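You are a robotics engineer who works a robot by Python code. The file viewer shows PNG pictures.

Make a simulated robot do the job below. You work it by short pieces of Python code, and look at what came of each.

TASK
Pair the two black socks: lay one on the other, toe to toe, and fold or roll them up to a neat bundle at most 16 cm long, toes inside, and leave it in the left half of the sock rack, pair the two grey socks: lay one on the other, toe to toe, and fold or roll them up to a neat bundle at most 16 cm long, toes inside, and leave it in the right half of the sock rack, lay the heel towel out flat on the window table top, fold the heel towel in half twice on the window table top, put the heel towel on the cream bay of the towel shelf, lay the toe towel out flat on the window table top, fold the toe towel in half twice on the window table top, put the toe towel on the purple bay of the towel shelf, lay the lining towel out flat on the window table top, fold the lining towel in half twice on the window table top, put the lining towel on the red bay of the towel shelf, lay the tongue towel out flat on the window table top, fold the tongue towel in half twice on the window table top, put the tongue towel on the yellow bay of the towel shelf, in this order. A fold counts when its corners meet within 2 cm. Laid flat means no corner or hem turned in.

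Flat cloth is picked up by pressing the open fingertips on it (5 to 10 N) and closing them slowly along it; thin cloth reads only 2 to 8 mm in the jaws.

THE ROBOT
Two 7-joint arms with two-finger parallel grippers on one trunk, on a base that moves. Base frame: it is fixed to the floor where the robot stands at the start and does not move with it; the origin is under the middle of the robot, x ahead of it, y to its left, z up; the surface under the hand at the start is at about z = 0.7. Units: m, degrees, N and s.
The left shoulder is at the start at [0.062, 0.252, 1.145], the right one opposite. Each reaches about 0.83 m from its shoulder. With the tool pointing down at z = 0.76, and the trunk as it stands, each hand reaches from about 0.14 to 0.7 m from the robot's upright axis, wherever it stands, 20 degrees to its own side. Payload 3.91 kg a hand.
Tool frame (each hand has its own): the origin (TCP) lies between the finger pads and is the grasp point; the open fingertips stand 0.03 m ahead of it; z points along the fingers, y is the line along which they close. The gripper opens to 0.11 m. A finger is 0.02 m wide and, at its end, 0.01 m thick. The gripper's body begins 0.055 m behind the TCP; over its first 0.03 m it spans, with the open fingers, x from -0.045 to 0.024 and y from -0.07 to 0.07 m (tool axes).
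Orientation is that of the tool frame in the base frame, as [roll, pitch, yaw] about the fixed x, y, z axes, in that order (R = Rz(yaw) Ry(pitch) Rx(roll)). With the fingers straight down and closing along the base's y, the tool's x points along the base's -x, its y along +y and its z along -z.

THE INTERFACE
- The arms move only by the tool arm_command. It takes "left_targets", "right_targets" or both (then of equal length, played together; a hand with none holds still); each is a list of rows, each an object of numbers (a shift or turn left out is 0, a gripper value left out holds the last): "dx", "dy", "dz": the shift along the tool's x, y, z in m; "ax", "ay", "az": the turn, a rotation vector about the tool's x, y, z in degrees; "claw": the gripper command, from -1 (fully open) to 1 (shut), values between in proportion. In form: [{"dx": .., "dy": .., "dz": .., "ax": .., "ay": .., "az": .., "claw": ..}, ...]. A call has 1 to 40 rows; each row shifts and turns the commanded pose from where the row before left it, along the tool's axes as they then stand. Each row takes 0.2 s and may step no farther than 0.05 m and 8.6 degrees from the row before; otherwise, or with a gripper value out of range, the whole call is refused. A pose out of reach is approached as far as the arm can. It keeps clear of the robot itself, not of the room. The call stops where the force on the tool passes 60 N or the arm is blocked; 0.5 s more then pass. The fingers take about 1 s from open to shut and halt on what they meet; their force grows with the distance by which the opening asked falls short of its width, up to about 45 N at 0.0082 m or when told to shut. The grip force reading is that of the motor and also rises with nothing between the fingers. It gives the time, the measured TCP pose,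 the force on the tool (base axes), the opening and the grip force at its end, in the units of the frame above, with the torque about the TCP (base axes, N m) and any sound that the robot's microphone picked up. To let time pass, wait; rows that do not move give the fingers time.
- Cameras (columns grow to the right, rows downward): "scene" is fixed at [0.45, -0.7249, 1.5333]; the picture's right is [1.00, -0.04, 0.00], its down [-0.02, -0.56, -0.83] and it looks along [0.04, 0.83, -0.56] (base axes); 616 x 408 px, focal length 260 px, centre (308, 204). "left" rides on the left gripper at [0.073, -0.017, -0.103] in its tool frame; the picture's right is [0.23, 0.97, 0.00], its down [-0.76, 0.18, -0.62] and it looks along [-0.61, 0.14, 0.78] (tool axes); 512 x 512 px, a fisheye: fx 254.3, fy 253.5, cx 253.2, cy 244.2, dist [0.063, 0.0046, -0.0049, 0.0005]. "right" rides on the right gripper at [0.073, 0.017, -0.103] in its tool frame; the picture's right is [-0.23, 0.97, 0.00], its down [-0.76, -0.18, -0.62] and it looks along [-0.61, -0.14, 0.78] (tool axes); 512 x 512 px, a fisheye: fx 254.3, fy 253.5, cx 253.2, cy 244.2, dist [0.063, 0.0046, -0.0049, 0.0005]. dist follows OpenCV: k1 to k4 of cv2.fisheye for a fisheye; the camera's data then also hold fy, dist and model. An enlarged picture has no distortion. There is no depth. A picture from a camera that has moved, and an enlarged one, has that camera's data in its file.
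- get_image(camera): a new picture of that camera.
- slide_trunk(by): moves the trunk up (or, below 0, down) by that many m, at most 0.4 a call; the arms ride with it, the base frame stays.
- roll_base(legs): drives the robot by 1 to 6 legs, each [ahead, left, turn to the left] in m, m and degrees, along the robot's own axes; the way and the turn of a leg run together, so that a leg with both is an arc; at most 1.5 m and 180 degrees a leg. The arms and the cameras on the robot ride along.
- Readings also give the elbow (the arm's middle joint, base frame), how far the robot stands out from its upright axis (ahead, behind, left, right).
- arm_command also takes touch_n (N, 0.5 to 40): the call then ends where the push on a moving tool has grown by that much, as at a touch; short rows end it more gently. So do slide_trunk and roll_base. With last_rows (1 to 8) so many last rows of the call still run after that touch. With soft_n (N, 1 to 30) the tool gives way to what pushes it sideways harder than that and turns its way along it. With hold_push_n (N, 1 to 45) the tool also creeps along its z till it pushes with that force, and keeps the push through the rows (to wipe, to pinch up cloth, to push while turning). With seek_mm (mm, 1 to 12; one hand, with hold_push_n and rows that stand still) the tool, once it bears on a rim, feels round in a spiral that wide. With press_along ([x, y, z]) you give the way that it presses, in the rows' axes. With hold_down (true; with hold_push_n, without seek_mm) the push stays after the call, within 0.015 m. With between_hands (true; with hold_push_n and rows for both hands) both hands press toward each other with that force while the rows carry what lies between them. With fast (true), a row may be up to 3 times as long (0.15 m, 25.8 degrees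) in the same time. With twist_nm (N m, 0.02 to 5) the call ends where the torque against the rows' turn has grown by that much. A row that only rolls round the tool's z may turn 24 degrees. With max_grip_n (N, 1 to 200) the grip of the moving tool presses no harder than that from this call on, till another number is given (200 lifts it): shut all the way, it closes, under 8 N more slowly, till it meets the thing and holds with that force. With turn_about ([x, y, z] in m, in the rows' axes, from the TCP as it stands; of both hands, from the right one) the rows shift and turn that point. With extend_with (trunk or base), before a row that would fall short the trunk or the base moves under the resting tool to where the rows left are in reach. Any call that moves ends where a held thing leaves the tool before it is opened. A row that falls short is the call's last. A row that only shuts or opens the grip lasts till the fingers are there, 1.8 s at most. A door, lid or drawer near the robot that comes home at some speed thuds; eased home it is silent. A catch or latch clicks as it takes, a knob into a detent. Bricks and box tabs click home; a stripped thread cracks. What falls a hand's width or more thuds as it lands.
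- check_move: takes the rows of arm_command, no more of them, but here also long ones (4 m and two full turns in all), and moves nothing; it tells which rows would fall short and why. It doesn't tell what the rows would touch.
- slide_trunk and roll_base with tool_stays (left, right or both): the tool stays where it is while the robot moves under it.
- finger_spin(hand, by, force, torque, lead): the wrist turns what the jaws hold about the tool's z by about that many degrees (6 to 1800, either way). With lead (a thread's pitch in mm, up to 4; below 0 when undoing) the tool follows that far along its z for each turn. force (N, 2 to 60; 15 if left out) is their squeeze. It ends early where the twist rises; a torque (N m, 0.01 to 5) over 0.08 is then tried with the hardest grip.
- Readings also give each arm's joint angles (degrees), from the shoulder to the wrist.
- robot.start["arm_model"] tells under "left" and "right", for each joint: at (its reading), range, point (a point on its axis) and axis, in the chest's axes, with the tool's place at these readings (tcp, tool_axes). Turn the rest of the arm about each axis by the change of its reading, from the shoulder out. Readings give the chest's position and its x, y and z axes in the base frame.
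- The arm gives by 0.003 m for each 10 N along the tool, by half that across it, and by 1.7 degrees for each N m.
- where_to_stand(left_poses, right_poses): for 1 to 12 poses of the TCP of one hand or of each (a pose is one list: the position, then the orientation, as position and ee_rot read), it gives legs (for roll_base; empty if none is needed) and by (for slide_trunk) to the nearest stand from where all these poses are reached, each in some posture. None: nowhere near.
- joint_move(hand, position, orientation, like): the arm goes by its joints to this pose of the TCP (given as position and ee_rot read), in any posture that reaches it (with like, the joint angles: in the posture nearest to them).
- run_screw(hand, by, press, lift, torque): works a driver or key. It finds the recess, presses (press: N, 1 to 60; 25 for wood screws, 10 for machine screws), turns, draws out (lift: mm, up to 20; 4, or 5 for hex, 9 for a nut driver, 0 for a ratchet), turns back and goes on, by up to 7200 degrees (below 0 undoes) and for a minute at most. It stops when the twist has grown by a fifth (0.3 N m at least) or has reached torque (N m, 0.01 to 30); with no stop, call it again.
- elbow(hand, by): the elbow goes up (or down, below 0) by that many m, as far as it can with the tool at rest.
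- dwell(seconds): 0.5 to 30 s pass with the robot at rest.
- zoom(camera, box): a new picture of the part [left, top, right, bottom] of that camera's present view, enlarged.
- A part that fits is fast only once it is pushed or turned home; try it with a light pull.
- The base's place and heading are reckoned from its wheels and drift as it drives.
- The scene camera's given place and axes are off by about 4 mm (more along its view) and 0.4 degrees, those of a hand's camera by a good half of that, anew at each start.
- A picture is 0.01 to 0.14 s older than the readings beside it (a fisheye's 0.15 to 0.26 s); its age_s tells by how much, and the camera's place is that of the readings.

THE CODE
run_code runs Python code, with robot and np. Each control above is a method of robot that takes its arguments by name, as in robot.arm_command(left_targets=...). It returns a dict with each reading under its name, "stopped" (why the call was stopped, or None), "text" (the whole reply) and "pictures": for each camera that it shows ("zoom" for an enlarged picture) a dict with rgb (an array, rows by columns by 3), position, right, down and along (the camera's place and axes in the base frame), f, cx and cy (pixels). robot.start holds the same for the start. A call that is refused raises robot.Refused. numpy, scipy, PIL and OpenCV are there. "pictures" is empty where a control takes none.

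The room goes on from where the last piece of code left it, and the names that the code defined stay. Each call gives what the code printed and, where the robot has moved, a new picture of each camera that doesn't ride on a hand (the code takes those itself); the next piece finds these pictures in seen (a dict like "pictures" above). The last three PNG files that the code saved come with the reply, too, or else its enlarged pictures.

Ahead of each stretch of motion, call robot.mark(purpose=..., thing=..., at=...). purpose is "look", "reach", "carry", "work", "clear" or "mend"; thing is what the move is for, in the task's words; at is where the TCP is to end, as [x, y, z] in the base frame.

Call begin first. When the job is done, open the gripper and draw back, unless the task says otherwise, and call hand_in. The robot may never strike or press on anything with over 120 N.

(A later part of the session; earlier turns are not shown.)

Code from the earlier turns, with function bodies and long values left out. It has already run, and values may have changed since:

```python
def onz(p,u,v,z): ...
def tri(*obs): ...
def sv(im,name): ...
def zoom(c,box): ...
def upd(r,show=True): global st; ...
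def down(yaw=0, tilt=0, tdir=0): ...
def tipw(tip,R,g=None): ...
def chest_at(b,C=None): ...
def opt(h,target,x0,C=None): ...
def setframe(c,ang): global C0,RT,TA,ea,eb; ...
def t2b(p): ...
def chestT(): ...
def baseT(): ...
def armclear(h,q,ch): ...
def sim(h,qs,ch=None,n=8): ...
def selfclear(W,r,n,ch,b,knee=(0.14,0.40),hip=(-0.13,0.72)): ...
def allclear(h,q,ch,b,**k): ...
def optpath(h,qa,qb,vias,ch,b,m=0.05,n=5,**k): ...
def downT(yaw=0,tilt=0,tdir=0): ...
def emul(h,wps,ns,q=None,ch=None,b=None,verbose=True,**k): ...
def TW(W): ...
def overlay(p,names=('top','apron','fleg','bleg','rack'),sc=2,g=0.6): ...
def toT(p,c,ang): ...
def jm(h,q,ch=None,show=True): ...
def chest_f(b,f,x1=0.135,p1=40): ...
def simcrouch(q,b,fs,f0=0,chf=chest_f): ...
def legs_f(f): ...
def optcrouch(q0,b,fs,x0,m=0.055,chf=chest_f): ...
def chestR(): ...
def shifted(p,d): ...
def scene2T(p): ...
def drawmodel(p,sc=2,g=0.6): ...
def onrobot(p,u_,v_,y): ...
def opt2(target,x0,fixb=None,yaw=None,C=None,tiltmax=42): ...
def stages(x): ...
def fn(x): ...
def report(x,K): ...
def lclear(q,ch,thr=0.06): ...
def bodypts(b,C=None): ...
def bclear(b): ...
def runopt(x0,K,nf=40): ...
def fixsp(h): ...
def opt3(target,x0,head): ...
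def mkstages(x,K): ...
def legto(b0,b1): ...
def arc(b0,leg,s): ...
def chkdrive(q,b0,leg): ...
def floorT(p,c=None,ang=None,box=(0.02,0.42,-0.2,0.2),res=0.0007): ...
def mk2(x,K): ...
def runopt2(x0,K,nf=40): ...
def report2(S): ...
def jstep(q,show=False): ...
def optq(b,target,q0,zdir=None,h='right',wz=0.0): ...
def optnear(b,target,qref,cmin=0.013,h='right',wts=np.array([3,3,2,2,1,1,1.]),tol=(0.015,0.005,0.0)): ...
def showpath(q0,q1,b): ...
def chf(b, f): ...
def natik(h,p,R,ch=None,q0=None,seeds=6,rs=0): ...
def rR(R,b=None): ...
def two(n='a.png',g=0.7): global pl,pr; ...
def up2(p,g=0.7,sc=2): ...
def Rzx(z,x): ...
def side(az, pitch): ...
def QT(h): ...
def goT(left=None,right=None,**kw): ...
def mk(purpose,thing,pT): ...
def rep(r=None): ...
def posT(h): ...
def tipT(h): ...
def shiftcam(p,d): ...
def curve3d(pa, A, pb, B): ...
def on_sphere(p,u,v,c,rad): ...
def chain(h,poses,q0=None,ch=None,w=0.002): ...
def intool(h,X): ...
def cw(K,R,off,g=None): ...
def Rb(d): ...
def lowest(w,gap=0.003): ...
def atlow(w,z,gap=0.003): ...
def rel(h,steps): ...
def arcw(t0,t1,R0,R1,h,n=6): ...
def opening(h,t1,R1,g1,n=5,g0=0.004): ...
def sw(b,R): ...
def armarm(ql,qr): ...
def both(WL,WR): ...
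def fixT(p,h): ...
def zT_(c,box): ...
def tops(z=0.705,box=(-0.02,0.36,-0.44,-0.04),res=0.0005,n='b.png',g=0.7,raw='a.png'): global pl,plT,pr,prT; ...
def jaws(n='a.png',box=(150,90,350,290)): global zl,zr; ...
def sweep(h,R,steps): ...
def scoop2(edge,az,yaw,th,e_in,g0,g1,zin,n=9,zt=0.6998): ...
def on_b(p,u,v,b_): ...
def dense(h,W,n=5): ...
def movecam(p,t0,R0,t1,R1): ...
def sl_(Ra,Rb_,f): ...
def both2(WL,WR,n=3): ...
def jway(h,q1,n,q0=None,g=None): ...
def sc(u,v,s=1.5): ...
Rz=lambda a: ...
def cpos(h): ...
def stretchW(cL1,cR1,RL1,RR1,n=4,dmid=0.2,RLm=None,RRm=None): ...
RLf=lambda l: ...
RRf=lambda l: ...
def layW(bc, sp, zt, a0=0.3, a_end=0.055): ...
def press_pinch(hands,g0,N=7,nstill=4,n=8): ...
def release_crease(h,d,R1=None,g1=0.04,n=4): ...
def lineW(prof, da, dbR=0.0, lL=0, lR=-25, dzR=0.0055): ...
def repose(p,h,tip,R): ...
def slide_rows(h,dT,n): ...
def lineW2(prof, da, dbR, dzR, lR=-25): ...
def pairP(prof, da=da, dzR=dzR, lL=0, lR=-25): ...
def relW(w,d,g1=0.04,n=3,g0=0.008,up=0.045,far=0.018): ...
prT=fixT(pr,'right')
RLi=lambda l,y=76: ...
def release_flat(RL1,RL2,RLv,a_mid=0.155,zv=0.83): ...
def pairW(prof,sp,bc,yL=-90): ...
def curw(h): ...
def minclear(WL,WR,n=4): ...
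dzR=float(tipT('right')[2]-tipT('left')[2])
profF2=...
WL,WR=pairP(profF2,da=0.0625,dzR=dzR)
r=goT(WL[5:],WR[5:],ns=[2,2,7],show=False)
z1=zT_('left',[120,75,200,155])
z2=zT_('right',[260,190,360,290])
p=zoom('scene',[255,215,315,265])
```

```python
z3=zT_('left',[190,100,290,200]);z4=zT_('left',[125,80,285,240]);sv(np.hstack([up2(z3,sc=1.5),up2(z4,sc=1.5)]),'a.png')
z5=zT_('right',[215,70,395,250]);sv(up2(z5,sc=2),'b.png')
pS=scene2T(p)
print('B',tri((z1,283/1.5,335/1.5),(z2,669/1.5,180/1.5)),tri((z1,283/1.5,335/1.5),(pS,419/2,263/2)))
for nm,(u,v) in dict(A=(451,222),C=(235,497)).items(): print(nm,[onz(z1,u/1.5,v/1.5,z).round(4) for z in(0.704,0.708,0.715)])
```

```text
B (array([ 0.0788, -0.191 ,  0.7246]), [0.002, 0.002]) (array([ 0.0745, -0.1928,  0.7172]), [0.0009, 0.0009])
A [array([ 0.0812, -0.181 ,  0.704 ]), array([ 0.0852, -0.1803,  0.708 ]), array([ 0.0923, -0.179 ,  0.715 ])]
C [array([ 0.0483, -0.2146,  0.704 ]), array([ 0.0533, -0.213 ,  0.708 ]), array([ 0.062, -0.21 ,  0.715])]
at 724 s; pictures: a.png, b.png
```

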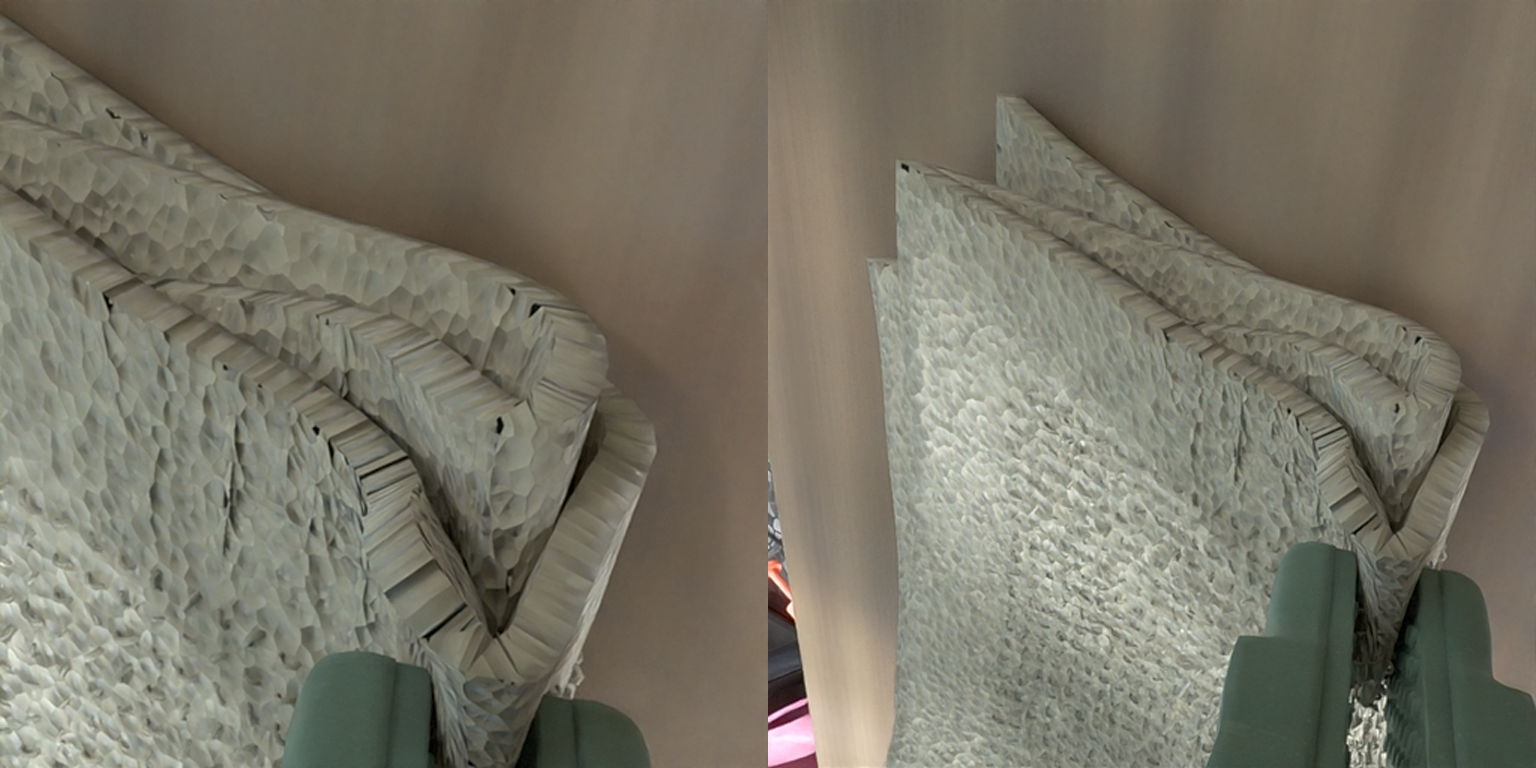

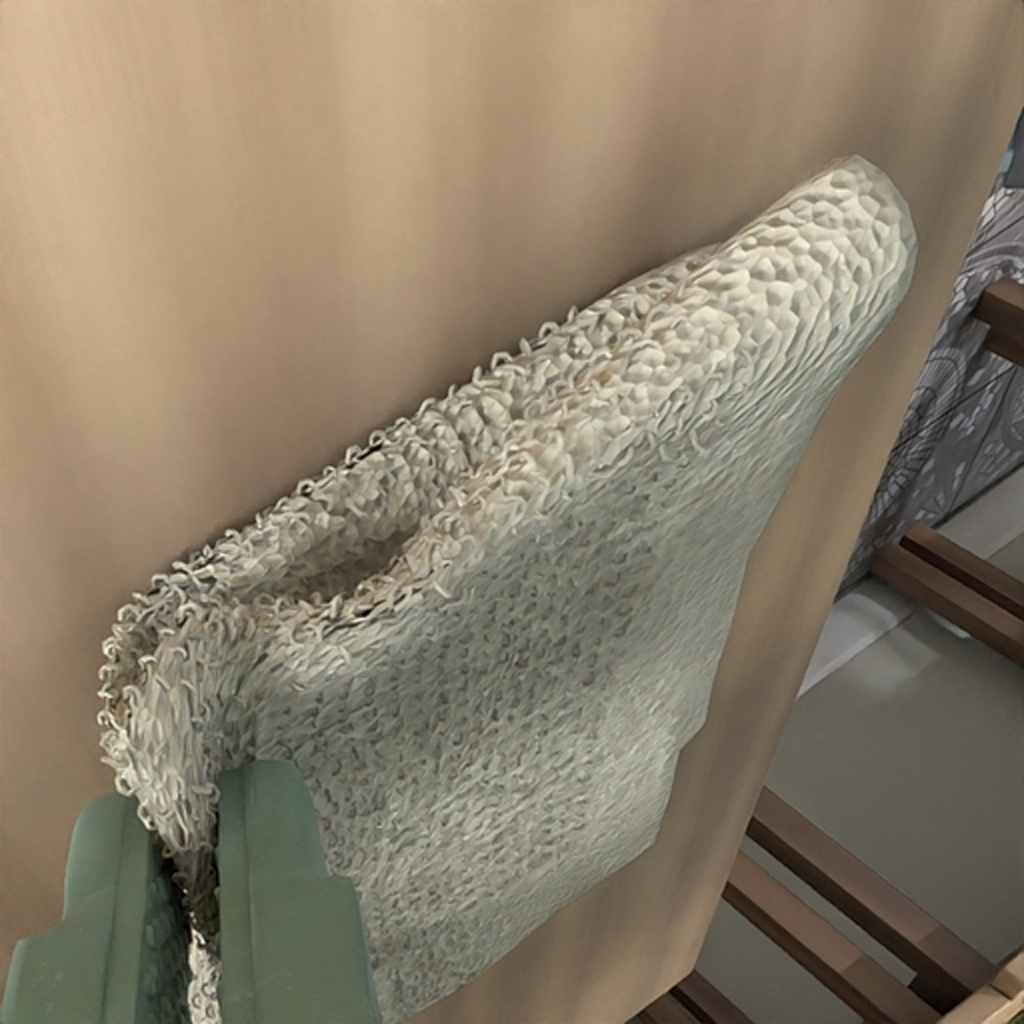

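```python
WL=relW(curw('left'),(1,0,0),g1=0.04,n=3,g0=0.0074,far=0.024);WR=relW(curw('right'),(1,0,0),g1=0.04,n=3,g0=0.007,far=0.024)
WL+=[tipw((0.15,-0.185,0.79),Rb(-10)*down(-50,10,-90),0.03),tipw((0.09,-0.165,0.775),down(0,25,-90))]
WR+=[tipw((0.15,-0.32,0.79),Rb(-10)*down(90,22,90),0.03),tipw((0.07,-0.335,0.785),RRf(10))]
if minclear(WL,WR)>0.008:
    mk('clear','heel towel',WL[-1][0])
    r=goT(WL,WR,ns=[1,1,1,1,4,5],show=False);rep(r)
    upd(robot.dwell(seconds=1.0),False)
    tops(0.712,box=(0.0,0.24,-0.36,-0.12),res=0.0003)
```

```text
armarm (0.014, 'body', 'body', 2) L (0.036, 'finger/top', 0) R (0.034, 'finger/top', 0) err 0
t 727.7 stop None
  left tip [ 0.092 -0.165  0.776] gap 0.0298 F [-0.7, -0.2, 0.0] q [112.9, 45.8, -117.9, 128.6, 67.1, -43.5, 88.9] (0.093, 'finger/top')
  right tip [ 0.072 -0.338  0.782] gap 0.0308 F [0.0, 0.6, -0.3] q [92.7, 42.2, -97.4, 136.0, 48.0, -68.5, 5.5] (0.106, 'finger/top')
at 729 s; pictures: scene, b.png, a.png
```

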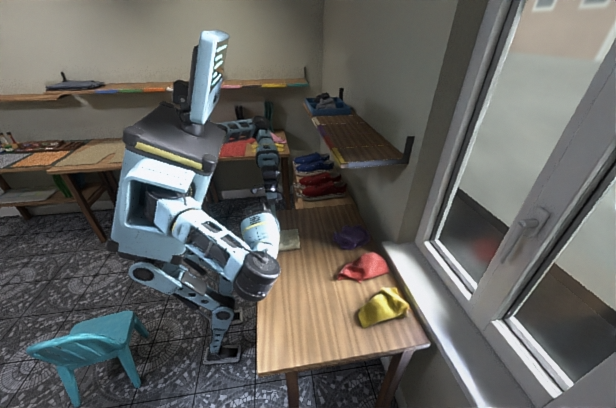

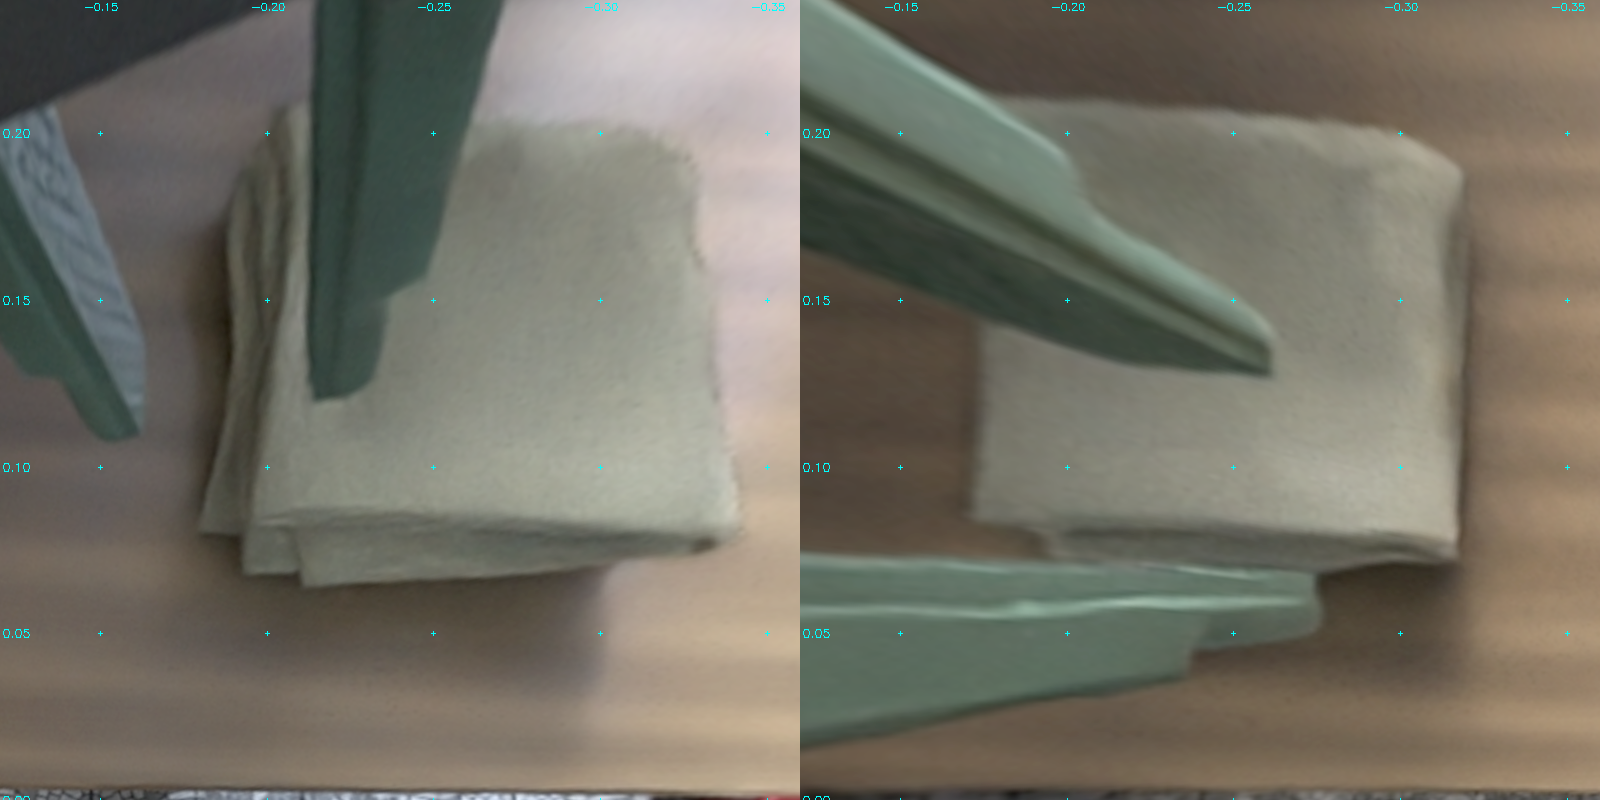

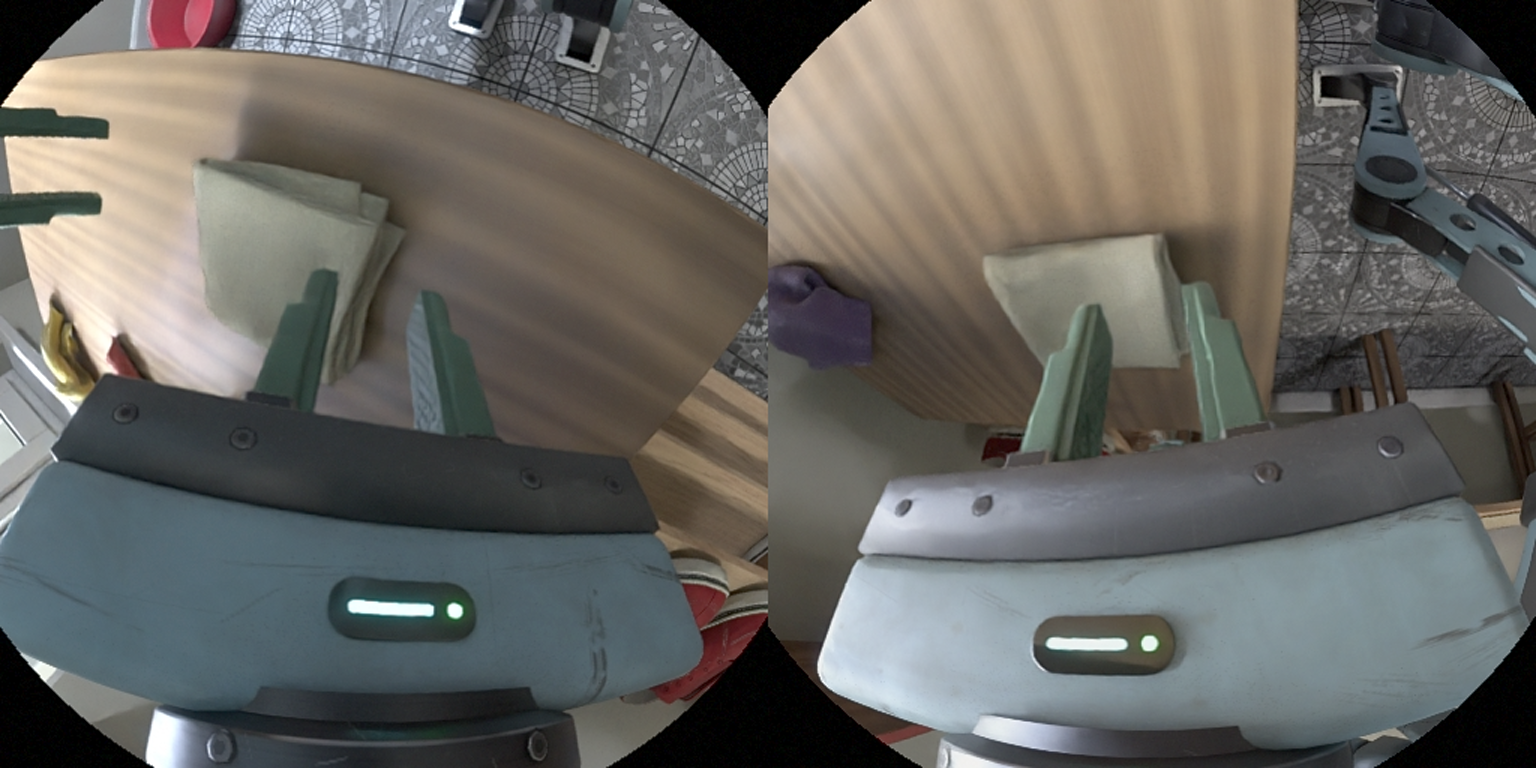

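```python
z1=zT_('left',[215,100,285,170]);z2=zT_('right',[240,195,310,265]);sv(np.hstack([up2(z1,sc=1.5),up2(z2,sc=1.5)]),'a.png')
z3=zT_('left',[115,85,295,265]);sv(up2(z3,sc=2),'b.png')
print(z1['position'],z2['position'])
```

```text
[ 0.01949895 -0.12187123  0.90167936] [ 0.03423579 -0.45018714  0.87729753]
at 729 s; pictures: a.png, b.png
```

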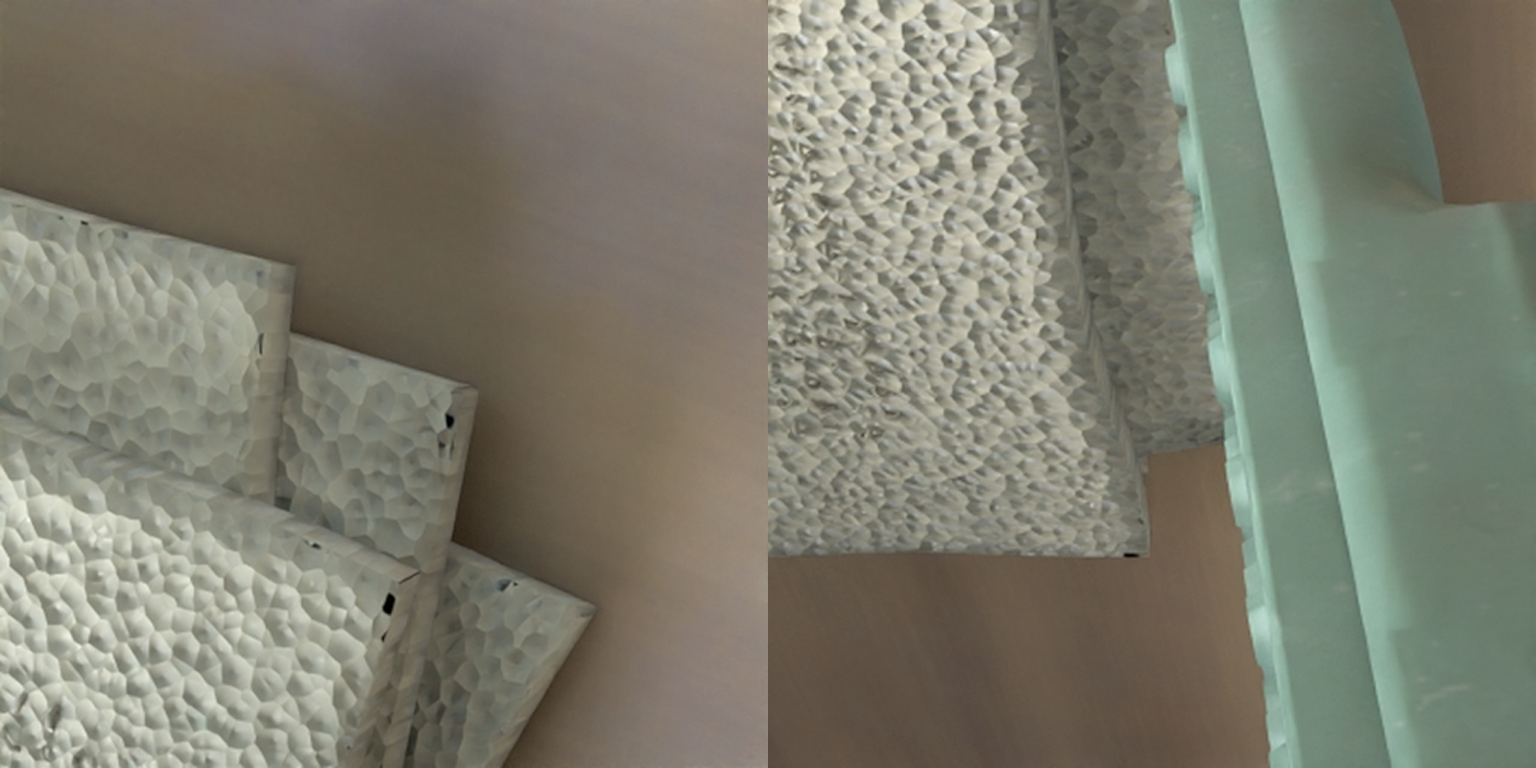

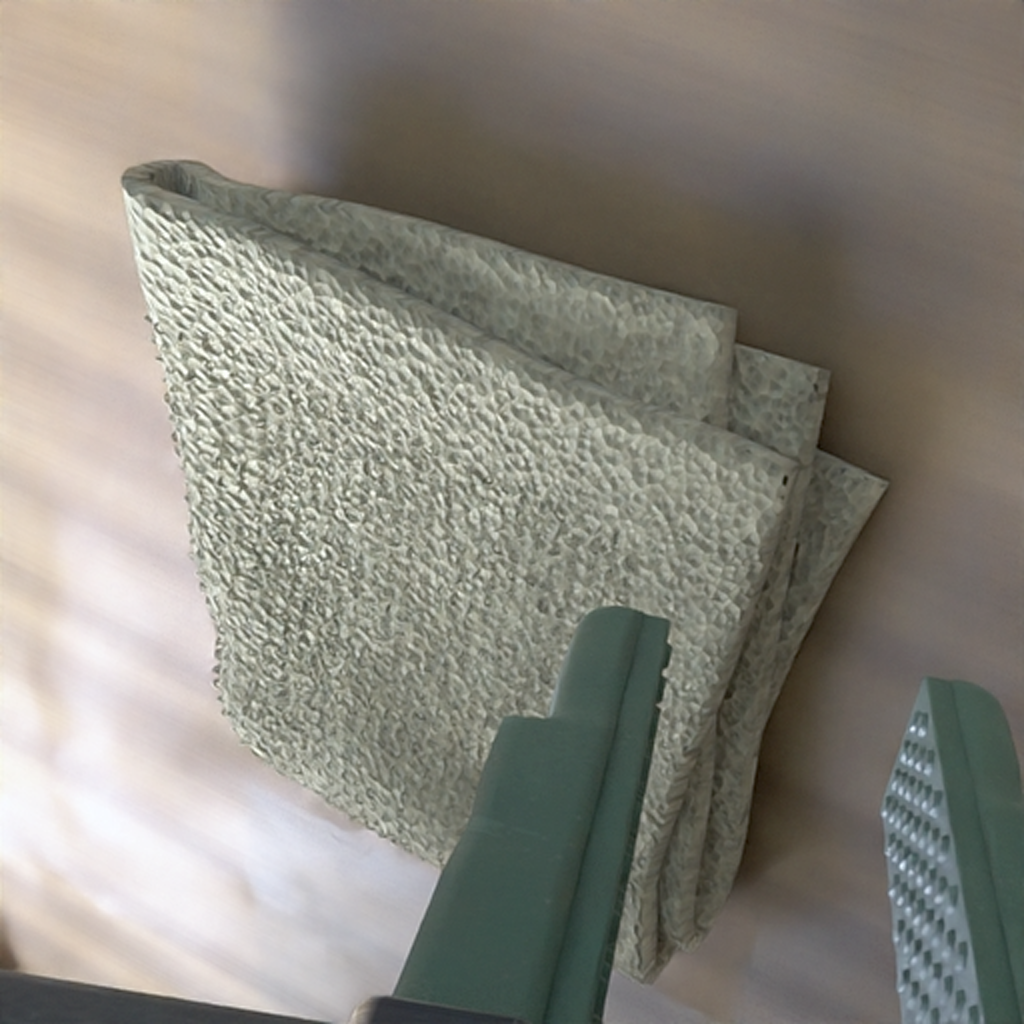

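```python
print('B',tri((z1,412/1.5,575/1.5),(z2,(1147-768)/1.5,555/1.5)))
for nm,(u,v),zs in (('1',(592,607),(0.703,0.708)),('2',(470,390),(0.706,0.71)),('3',(290,268),(0.71,0.715)),('4',(412,575),(0.714,0.72))): print(nm,[onz(z1,u/1.5,v/1.5,z).round(4) for z in zs])
print('crease corner', tri((z3,160/2,170/2),(prT,(1160-768)/1.5,237/1.5)))
```

```text
B (array([ 0.0796, -0.1898,  0.7239]), [0.0003, 0.0003])
1 [array([ 0.0839, -0.1808,  0.703 ]), array([ 0.0823, -0.1794,  0.708 ])]
2 [array([ 0.0699, -0.1952,  0.706 ]), array([ 0.0689, -0.1937,  0.71  ])]
3 [array([ 0.0649, -0.2114,  0.71  ]), array([ 0.0637, -0.2091,  0.715 ])]
4 [array([ 0.0833, -0.1936,  0.714 ]), array([ 0.0812, -0.1913,  0.72  ])]
crease corner (array([ 0.0724, -0.3212,  0.7208]), [0.0008, 0.0008])
at 729 s; pictures: none, as the robot has not moved
```

```python
R4=down(0,50,-90)
WL=[tipw((0.092,-0.168,0.75),down(0,42,-90),0.024),tipw((0.092,-0.184,0.728),R4)]
minclear(WL,None)
mk('mend','heel towel',WL[-1][0])
r=goT(WL,None,ns=[3,3],show=False);rep(r)
z1=zT_('left',[170,90,330,250]);z2=zT_('right',[200,170,320,290]);sv(np.hstack([up2(z1,sc=1.5),up2(z2,sc=1.5)]),'a.png')
```

```text
armarm (0.148, 'body', 'body', 0) L (0.028, 'finger/top', 7) R (0.106, 'finger/top', 0) err 0
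t 730.2 stop None
  left tip [ 0.091 -0.184  0.727] gap 0.0238 F [-0.4, -0.3, 0.2] q [98.5, 50.8, -119.7, 116.6, 93.5, -11.6, 46.2] (0.027, 'finger/top')
  right tip [ 0.071 -0.337  0.783] gap 0.0308 F [0.2, -0.8, -0.7] q [92.9, 42.2, -97.3, 136.1, 48.2, -68.6, 5.5] (0.107, 'finger/top')
at 730 s; pictures: scene, a.png
```

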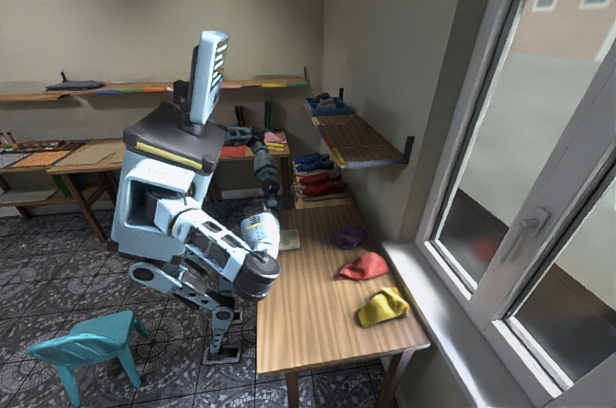

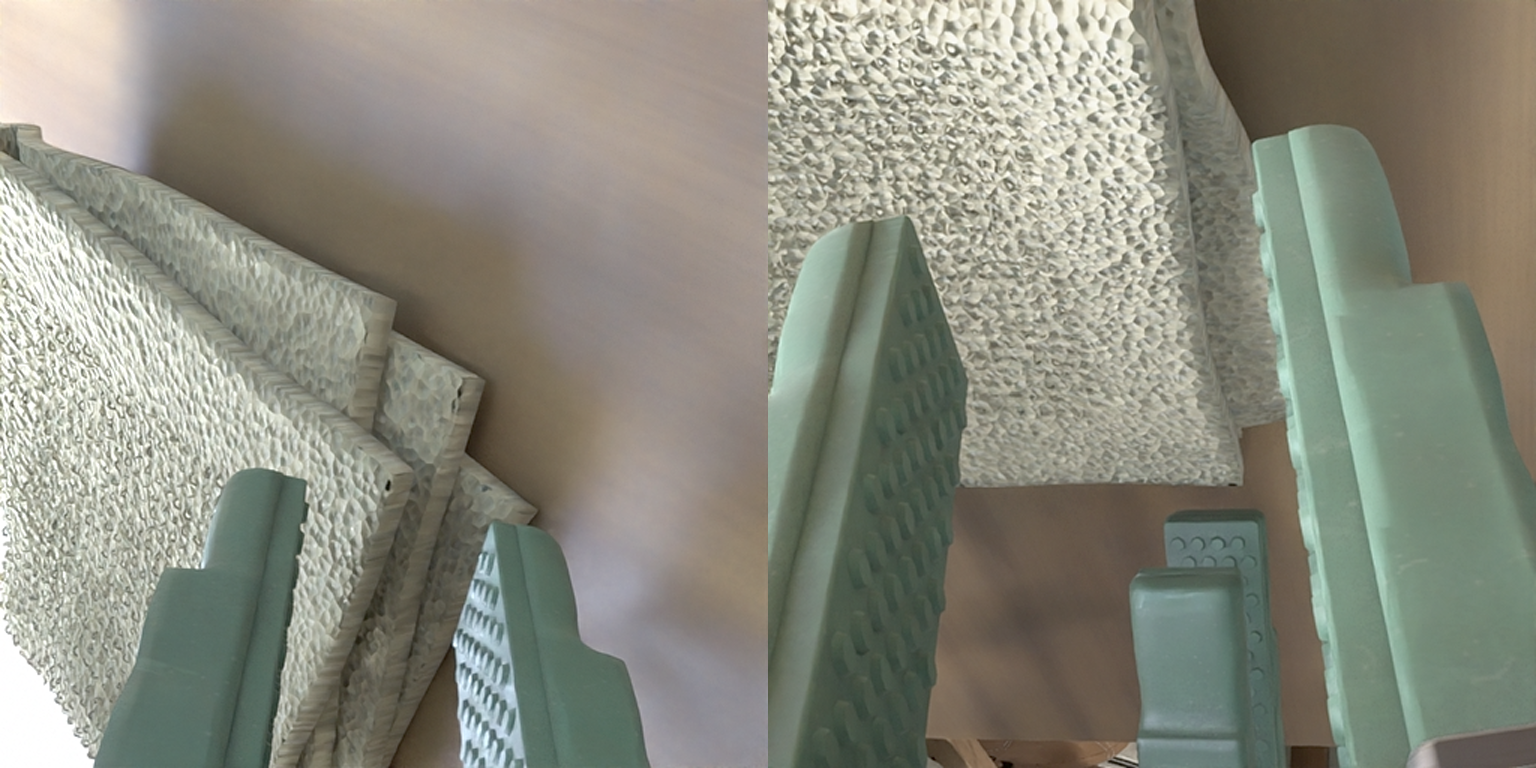

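```python
print('B',tri((z1,408/1.5,470/1.5),(z2,(1240-768)/1.5,484/1.5)))
# the earlier left picture gives a second view of all corners
zo=dict(z3)
for nm,(u,v),(u0,v0) in (('1',(535,510),(887,483)),('2',(482,380),(828,372)),('3',(394,302),(736,310)),('4',(408,470),(798,464))):
    print(nm,tri((z1,u/1.5,v/1.5),(z3,u0/2,v0/2)))
print('lower finger tip edge',tri((z1,492/1.5,522/1.5),(z2,(1262-768)/1.5,512/1.5)))
```

```text
B (array([ 0.0801, -0.1884,  0.7228]), [0.0001, 0.0001])
1 (array([ 0.0852, -0.1813,  0.701 ]), [0.0005, 0.0005])
2 (array([ 0.0704, -0.1948,  0.7057]), [0.0005, 0.0005])
3 (array([ 0.0648, -0.2101,  0.712 ]), [0.0005, 0.0005])
4 (array([ 0.0812, -0.1908,  0.7205]), [0.0004, 0.0004])
lower finger tip edge (array([ 0.0788, -0.1727,  0.7208]), [0.0012, 0.0012])
at 730 s; pictures: none, as the robot has not moved
```

```python
def lowf(edge,R,g,s=1):
    # tip pose whose finger on the tool's +y*s side has its inner edge at `edge`
    return tipw(np.array(edge,float)-s*R.apply([0,g/2,0]),R,g)
print(R4.apply([0,1,0]))
WL=[lowf((0.092,-0.184,0.7155),R4,0.024),lowf((0.092,-0.196,0.7165),R4,0.024),lowf((0.092,-0.203,0.720),R4,0.02),lowf((0.092,-0.203,0.721),R4,0.012),lowf((0.092,-0.203,0.722),R4,0.003),lowf((0.092,-0.203,0.722),R4,0.003)[:2]+(0.0,)]
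mk('mend','heel towel',WL[-1][0])
r=goT(WL,None,ns=[1,2,2,1,1,2],show=False);rep(r)
z1=zT_('left',[170,90,330,250]);z2=zT_('right',[200,170,320,290]);sv(np.hstack([up2(z1,sc=1.5),up2(z2,sc=1.5)]),'a.png')
```

```text
[ 1.44337630e-16  6.42787610e-01 -7.66044443e-01]
t 732.7 stop None
  left tip [ 0.093 -0.204  0.723] gap 0.0026 F [0.3, -0.9, 0.8] q [95.9, 47.7, -116.7, 115.0, 87.8, -12.7, 52.0] (0.023, 'finger/top')
  right tip [ 0.071 -0.337  0.783] gap 0.0308 F [1.0, -0.8, 0.5] q [92.8, 42.2, -97.3, 136.0, 48.2, -68.5, 5.5] (0.107, 'finger/top')
at 733 s; pictures: scene, a.png
```

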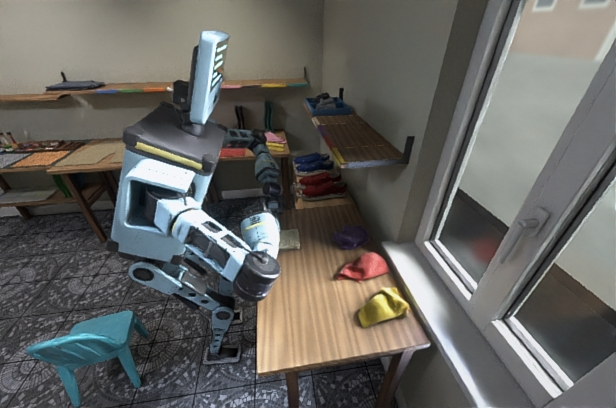

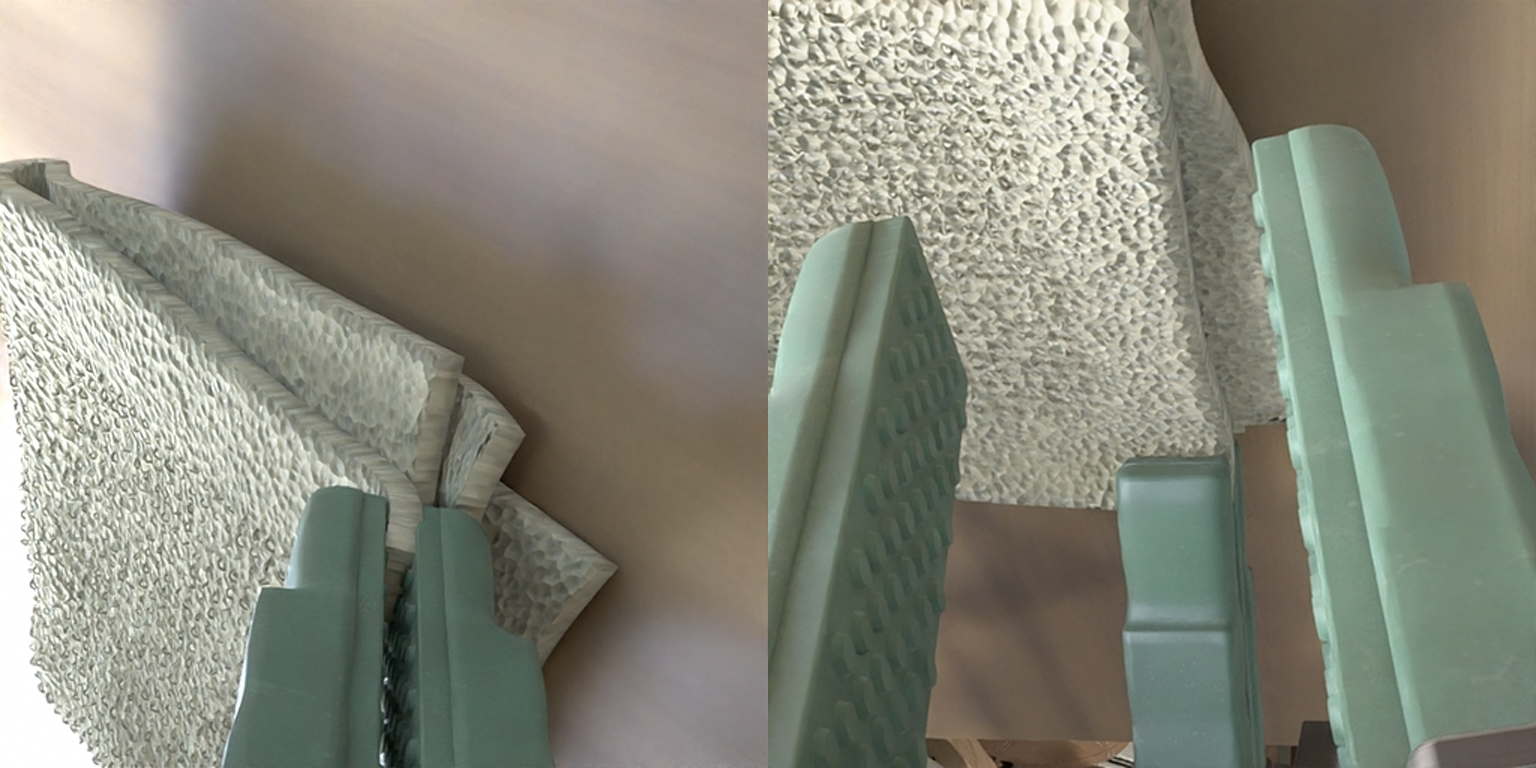

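```python
t=tipT('left');Rn=Rz(8)*R4
WL=[tipw(t+[-0.002,0.002,0.011],R4),tipw(t+[-0.019,-0.015,0.012],Rn)]
mk('mend','heel towel',WL[-1][0])
r=goT(WL,None,ns=[2,4],show=False);rep(r)
z1=zT_('left',[130,60,330,260]);z2=zT_('right',[160,130,320,290]);sv(np.hstack([up2(z1,sc=1.5),up2(z2,sc=1.5)]),'a.png')
tops(0.712,box=(0.0,0.24,-0.36,-0.12),res=0.0003,raw=None)
```

```text
t 734.3 stop None
  left tip [ 0.074 -0.219  0.734] gap 0.0026 F [0.5, 0.1, -0.5] q [77.9, 51.3, -98.3, 123.1, 47.1, -23.2, 89.1] (0.033, 'finger/top')
  right tip [ 0.071 -0.336  0.784] gap 0.0308 F [-0.6, 0.3, 0.3] q [92.8, 42.2, -97.3, 136.0, 48.2, -68.5, 5.5] (0.107, 'finger/top')
at 734 s; pictures: scene, a.png, b.png
```

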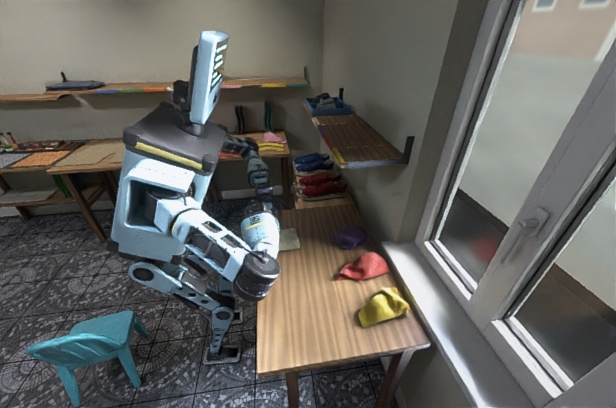

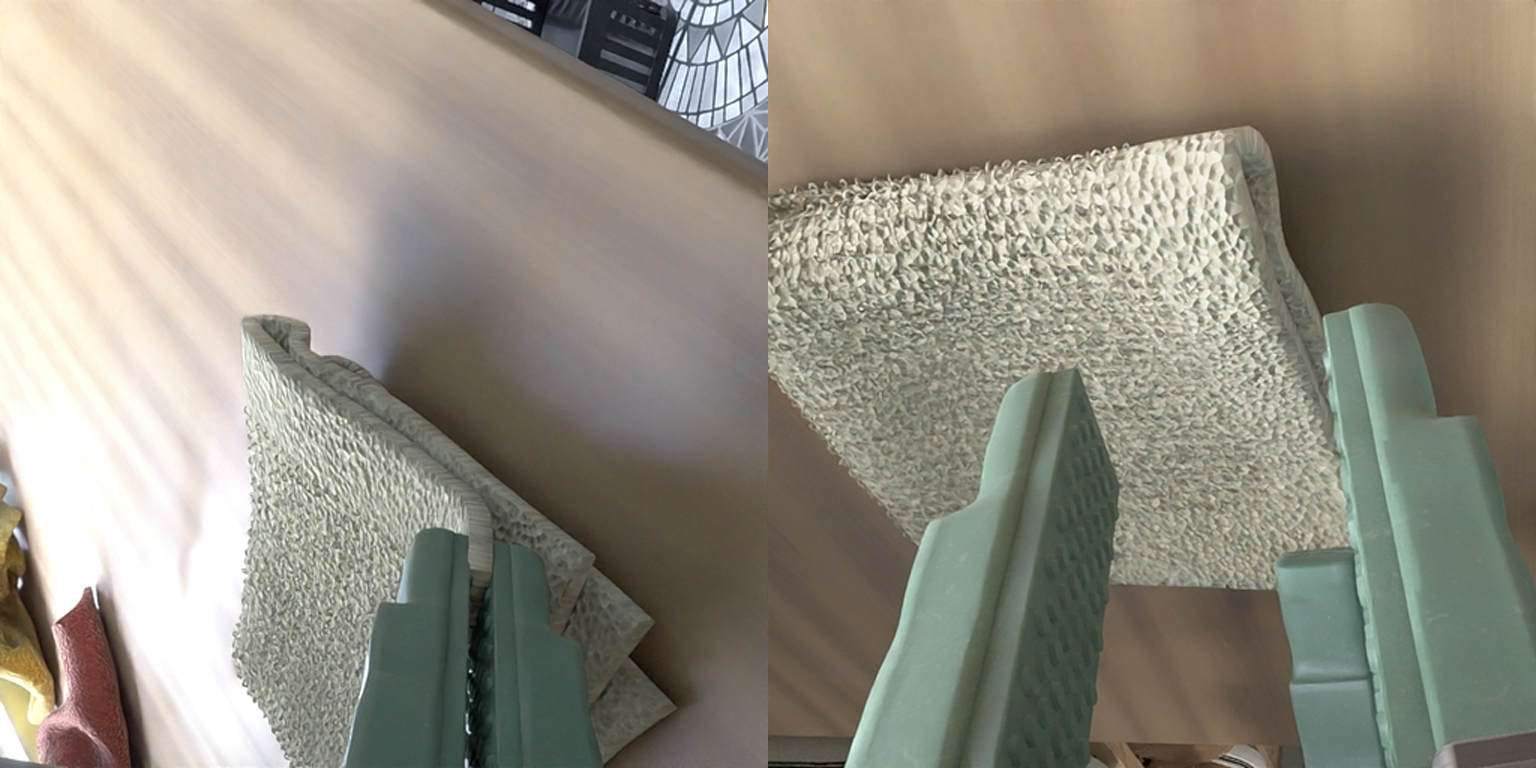

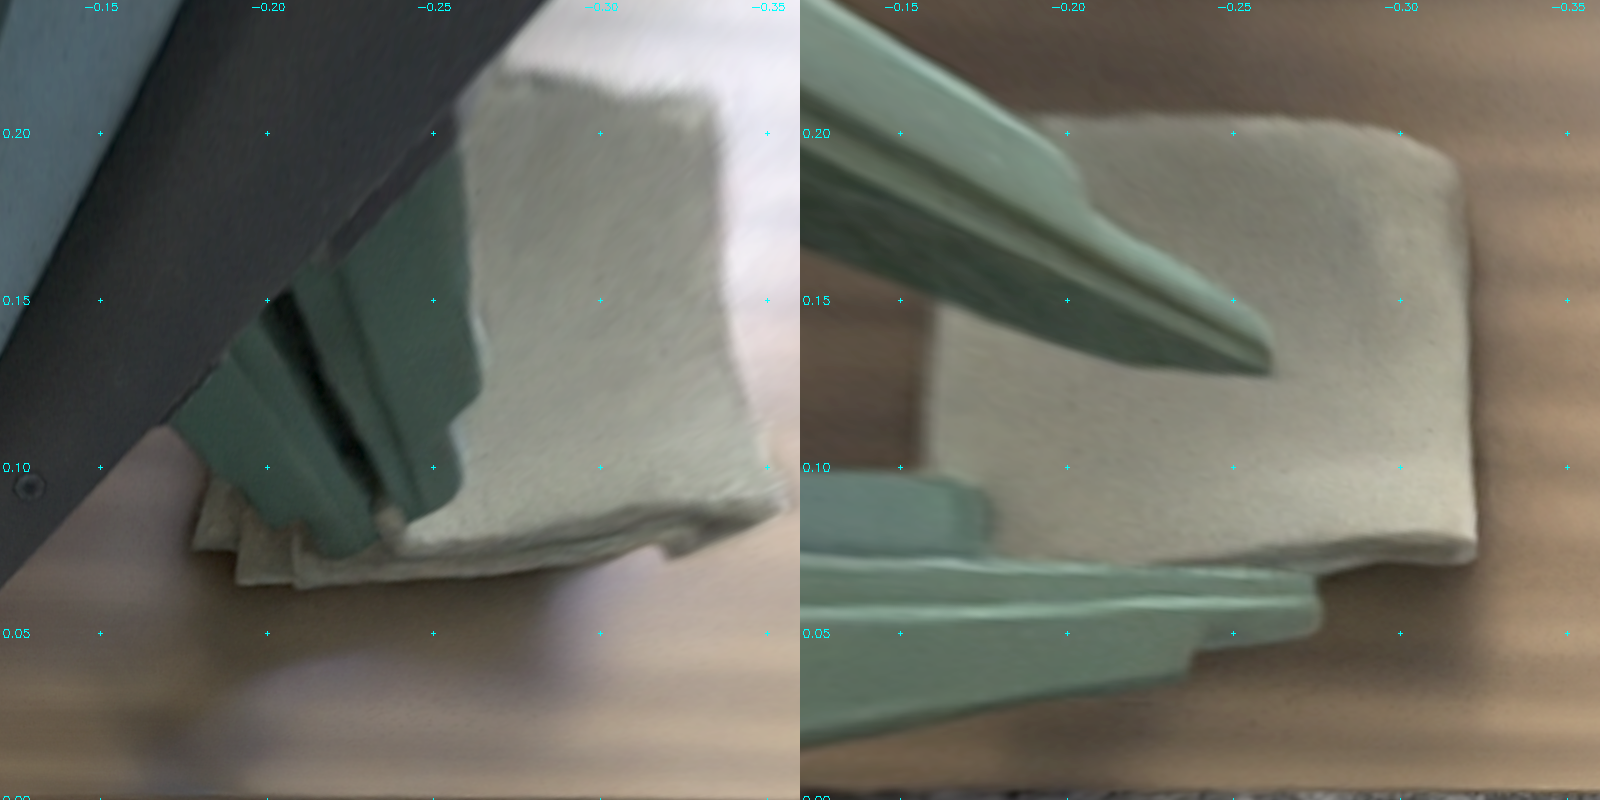

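```python
for nm,(u,v),zs in (('1',(675,708),(0.702,0.704)),('2',(653,622),(0.706,0.708)),('3',(593,557),(0.711,0.714))): print(nm,[onz(z1,u/1.5,v/1.5,z).round(4) for z in zs])
z3=zT_('left',[200,130,320,250]);sv(up2(z3,sc=2),'a.png')
print(intool('left',np.array([0.063,-0.21,0.742])))
```

```text
1 [array([ 0.083 , -0.1804,  0.702 ]), array([ 0.0815, -0.1797,  0.704 ])]
2 [array([ 0.0691, -0.193 ,  0.706 ]), array([ 0.0678, -0.192 ,  0.708 ])]
3 [array([ 0.0645, -0.2092,  0.711 ]), array([ 0.0626, -0.2073,  0.714 ])]
[0.0093 0.0004 0.0168]
at 734 s; pictures: a.png
```

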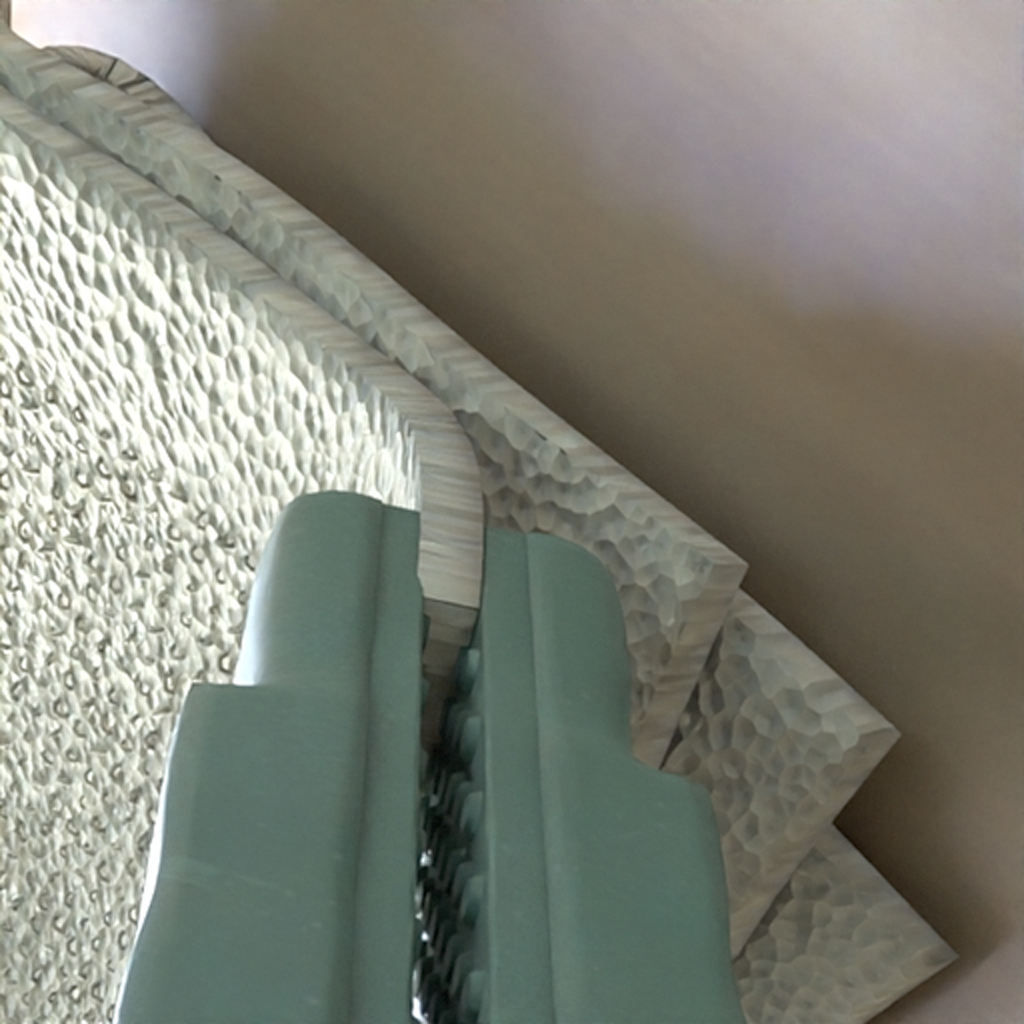

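```python
for az in (15,25,35):
    R3=down(90+az,45,az)
    s=1 if R3.apply([0,1,0])[2]<0 else -1
    WR=[tipw((0.05,-0.295,0.76),sl_(QT('right'),R3,0.7),0.034),lowf((0.052,-0.272,0.7095),R3,0.034,s),lowf((0.076,-0.262,0.7095),R3,0.034,s)]
    print(az,s);minclear(None,WR);goT(None,WR,ns=[3,3,2],check=True)
```

```text
15 1
armarm (0.034, 'body', 'body', 11) L (0.033, 'finger/top', 0) R (0.024, 'finger/top', 7) err 0
[4, 3, 2] every row is in reach
25 1
armarm (0.04, 'body', 'body', 11) L (0.033, 'finger/top', 0) R (0.025, 'finger/top', 7) err 0
[4, 3, 2] every row is in reach
35 1
armarm (0.042, 'finger', 'finger', 11) L (0.033, 'finger/top', 0) R (0.024, 'finger/top', 10) err 0
[4, 3, 2] every row is in reach
at 734 s; pictures: scene
```

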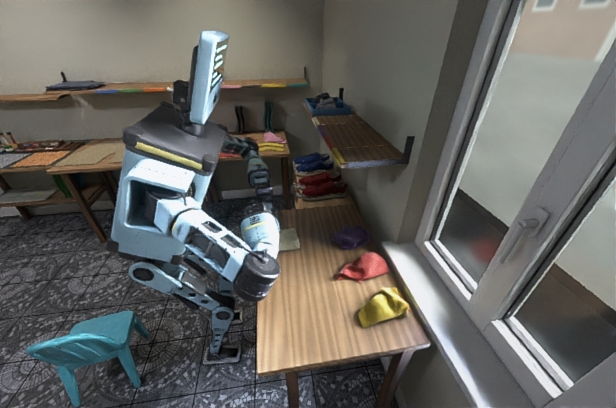

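```python
R3=down(105,45,15)
WR=[tipw((0.05,-0.295,0.76),sl_(QT('right'),R3,0.7),0.034),lowf((0.052,-0.265,0.7095),R3,0.034,1)]
mk('mend','heel towel',WR[-1][0])
r=goT(None,WR,ns=[4,3],show=False);rep(r)
z1=zT_('left',[130,60,330,260]);z2=zT_('right',[150,90,350,290]);sv(np.hstack([up2(z1,sc=1.5),up2(z2,sc=1.5)]),'a.png')
```

```text
t 736.2 stop None
  left tip [ 0.074 -0.219  0.734] gap 0.0026 F [0.6, 0.4, 0.2] q [78.0, 51.3, -98.4, 123.1, 47.3, -23.0, 88.9] (0.033, 'finger/top')
  right tip [ 0.066 -0.261  0.72 ] gap 0.0332 F [-0.8, 0.4, -0.9] q [81.9, 14.1, -118.4, 124.5, -2.5, -97.0, 15.9] (0.024, 'finger/top')
at 736 s; pictures: scene, a.png
```

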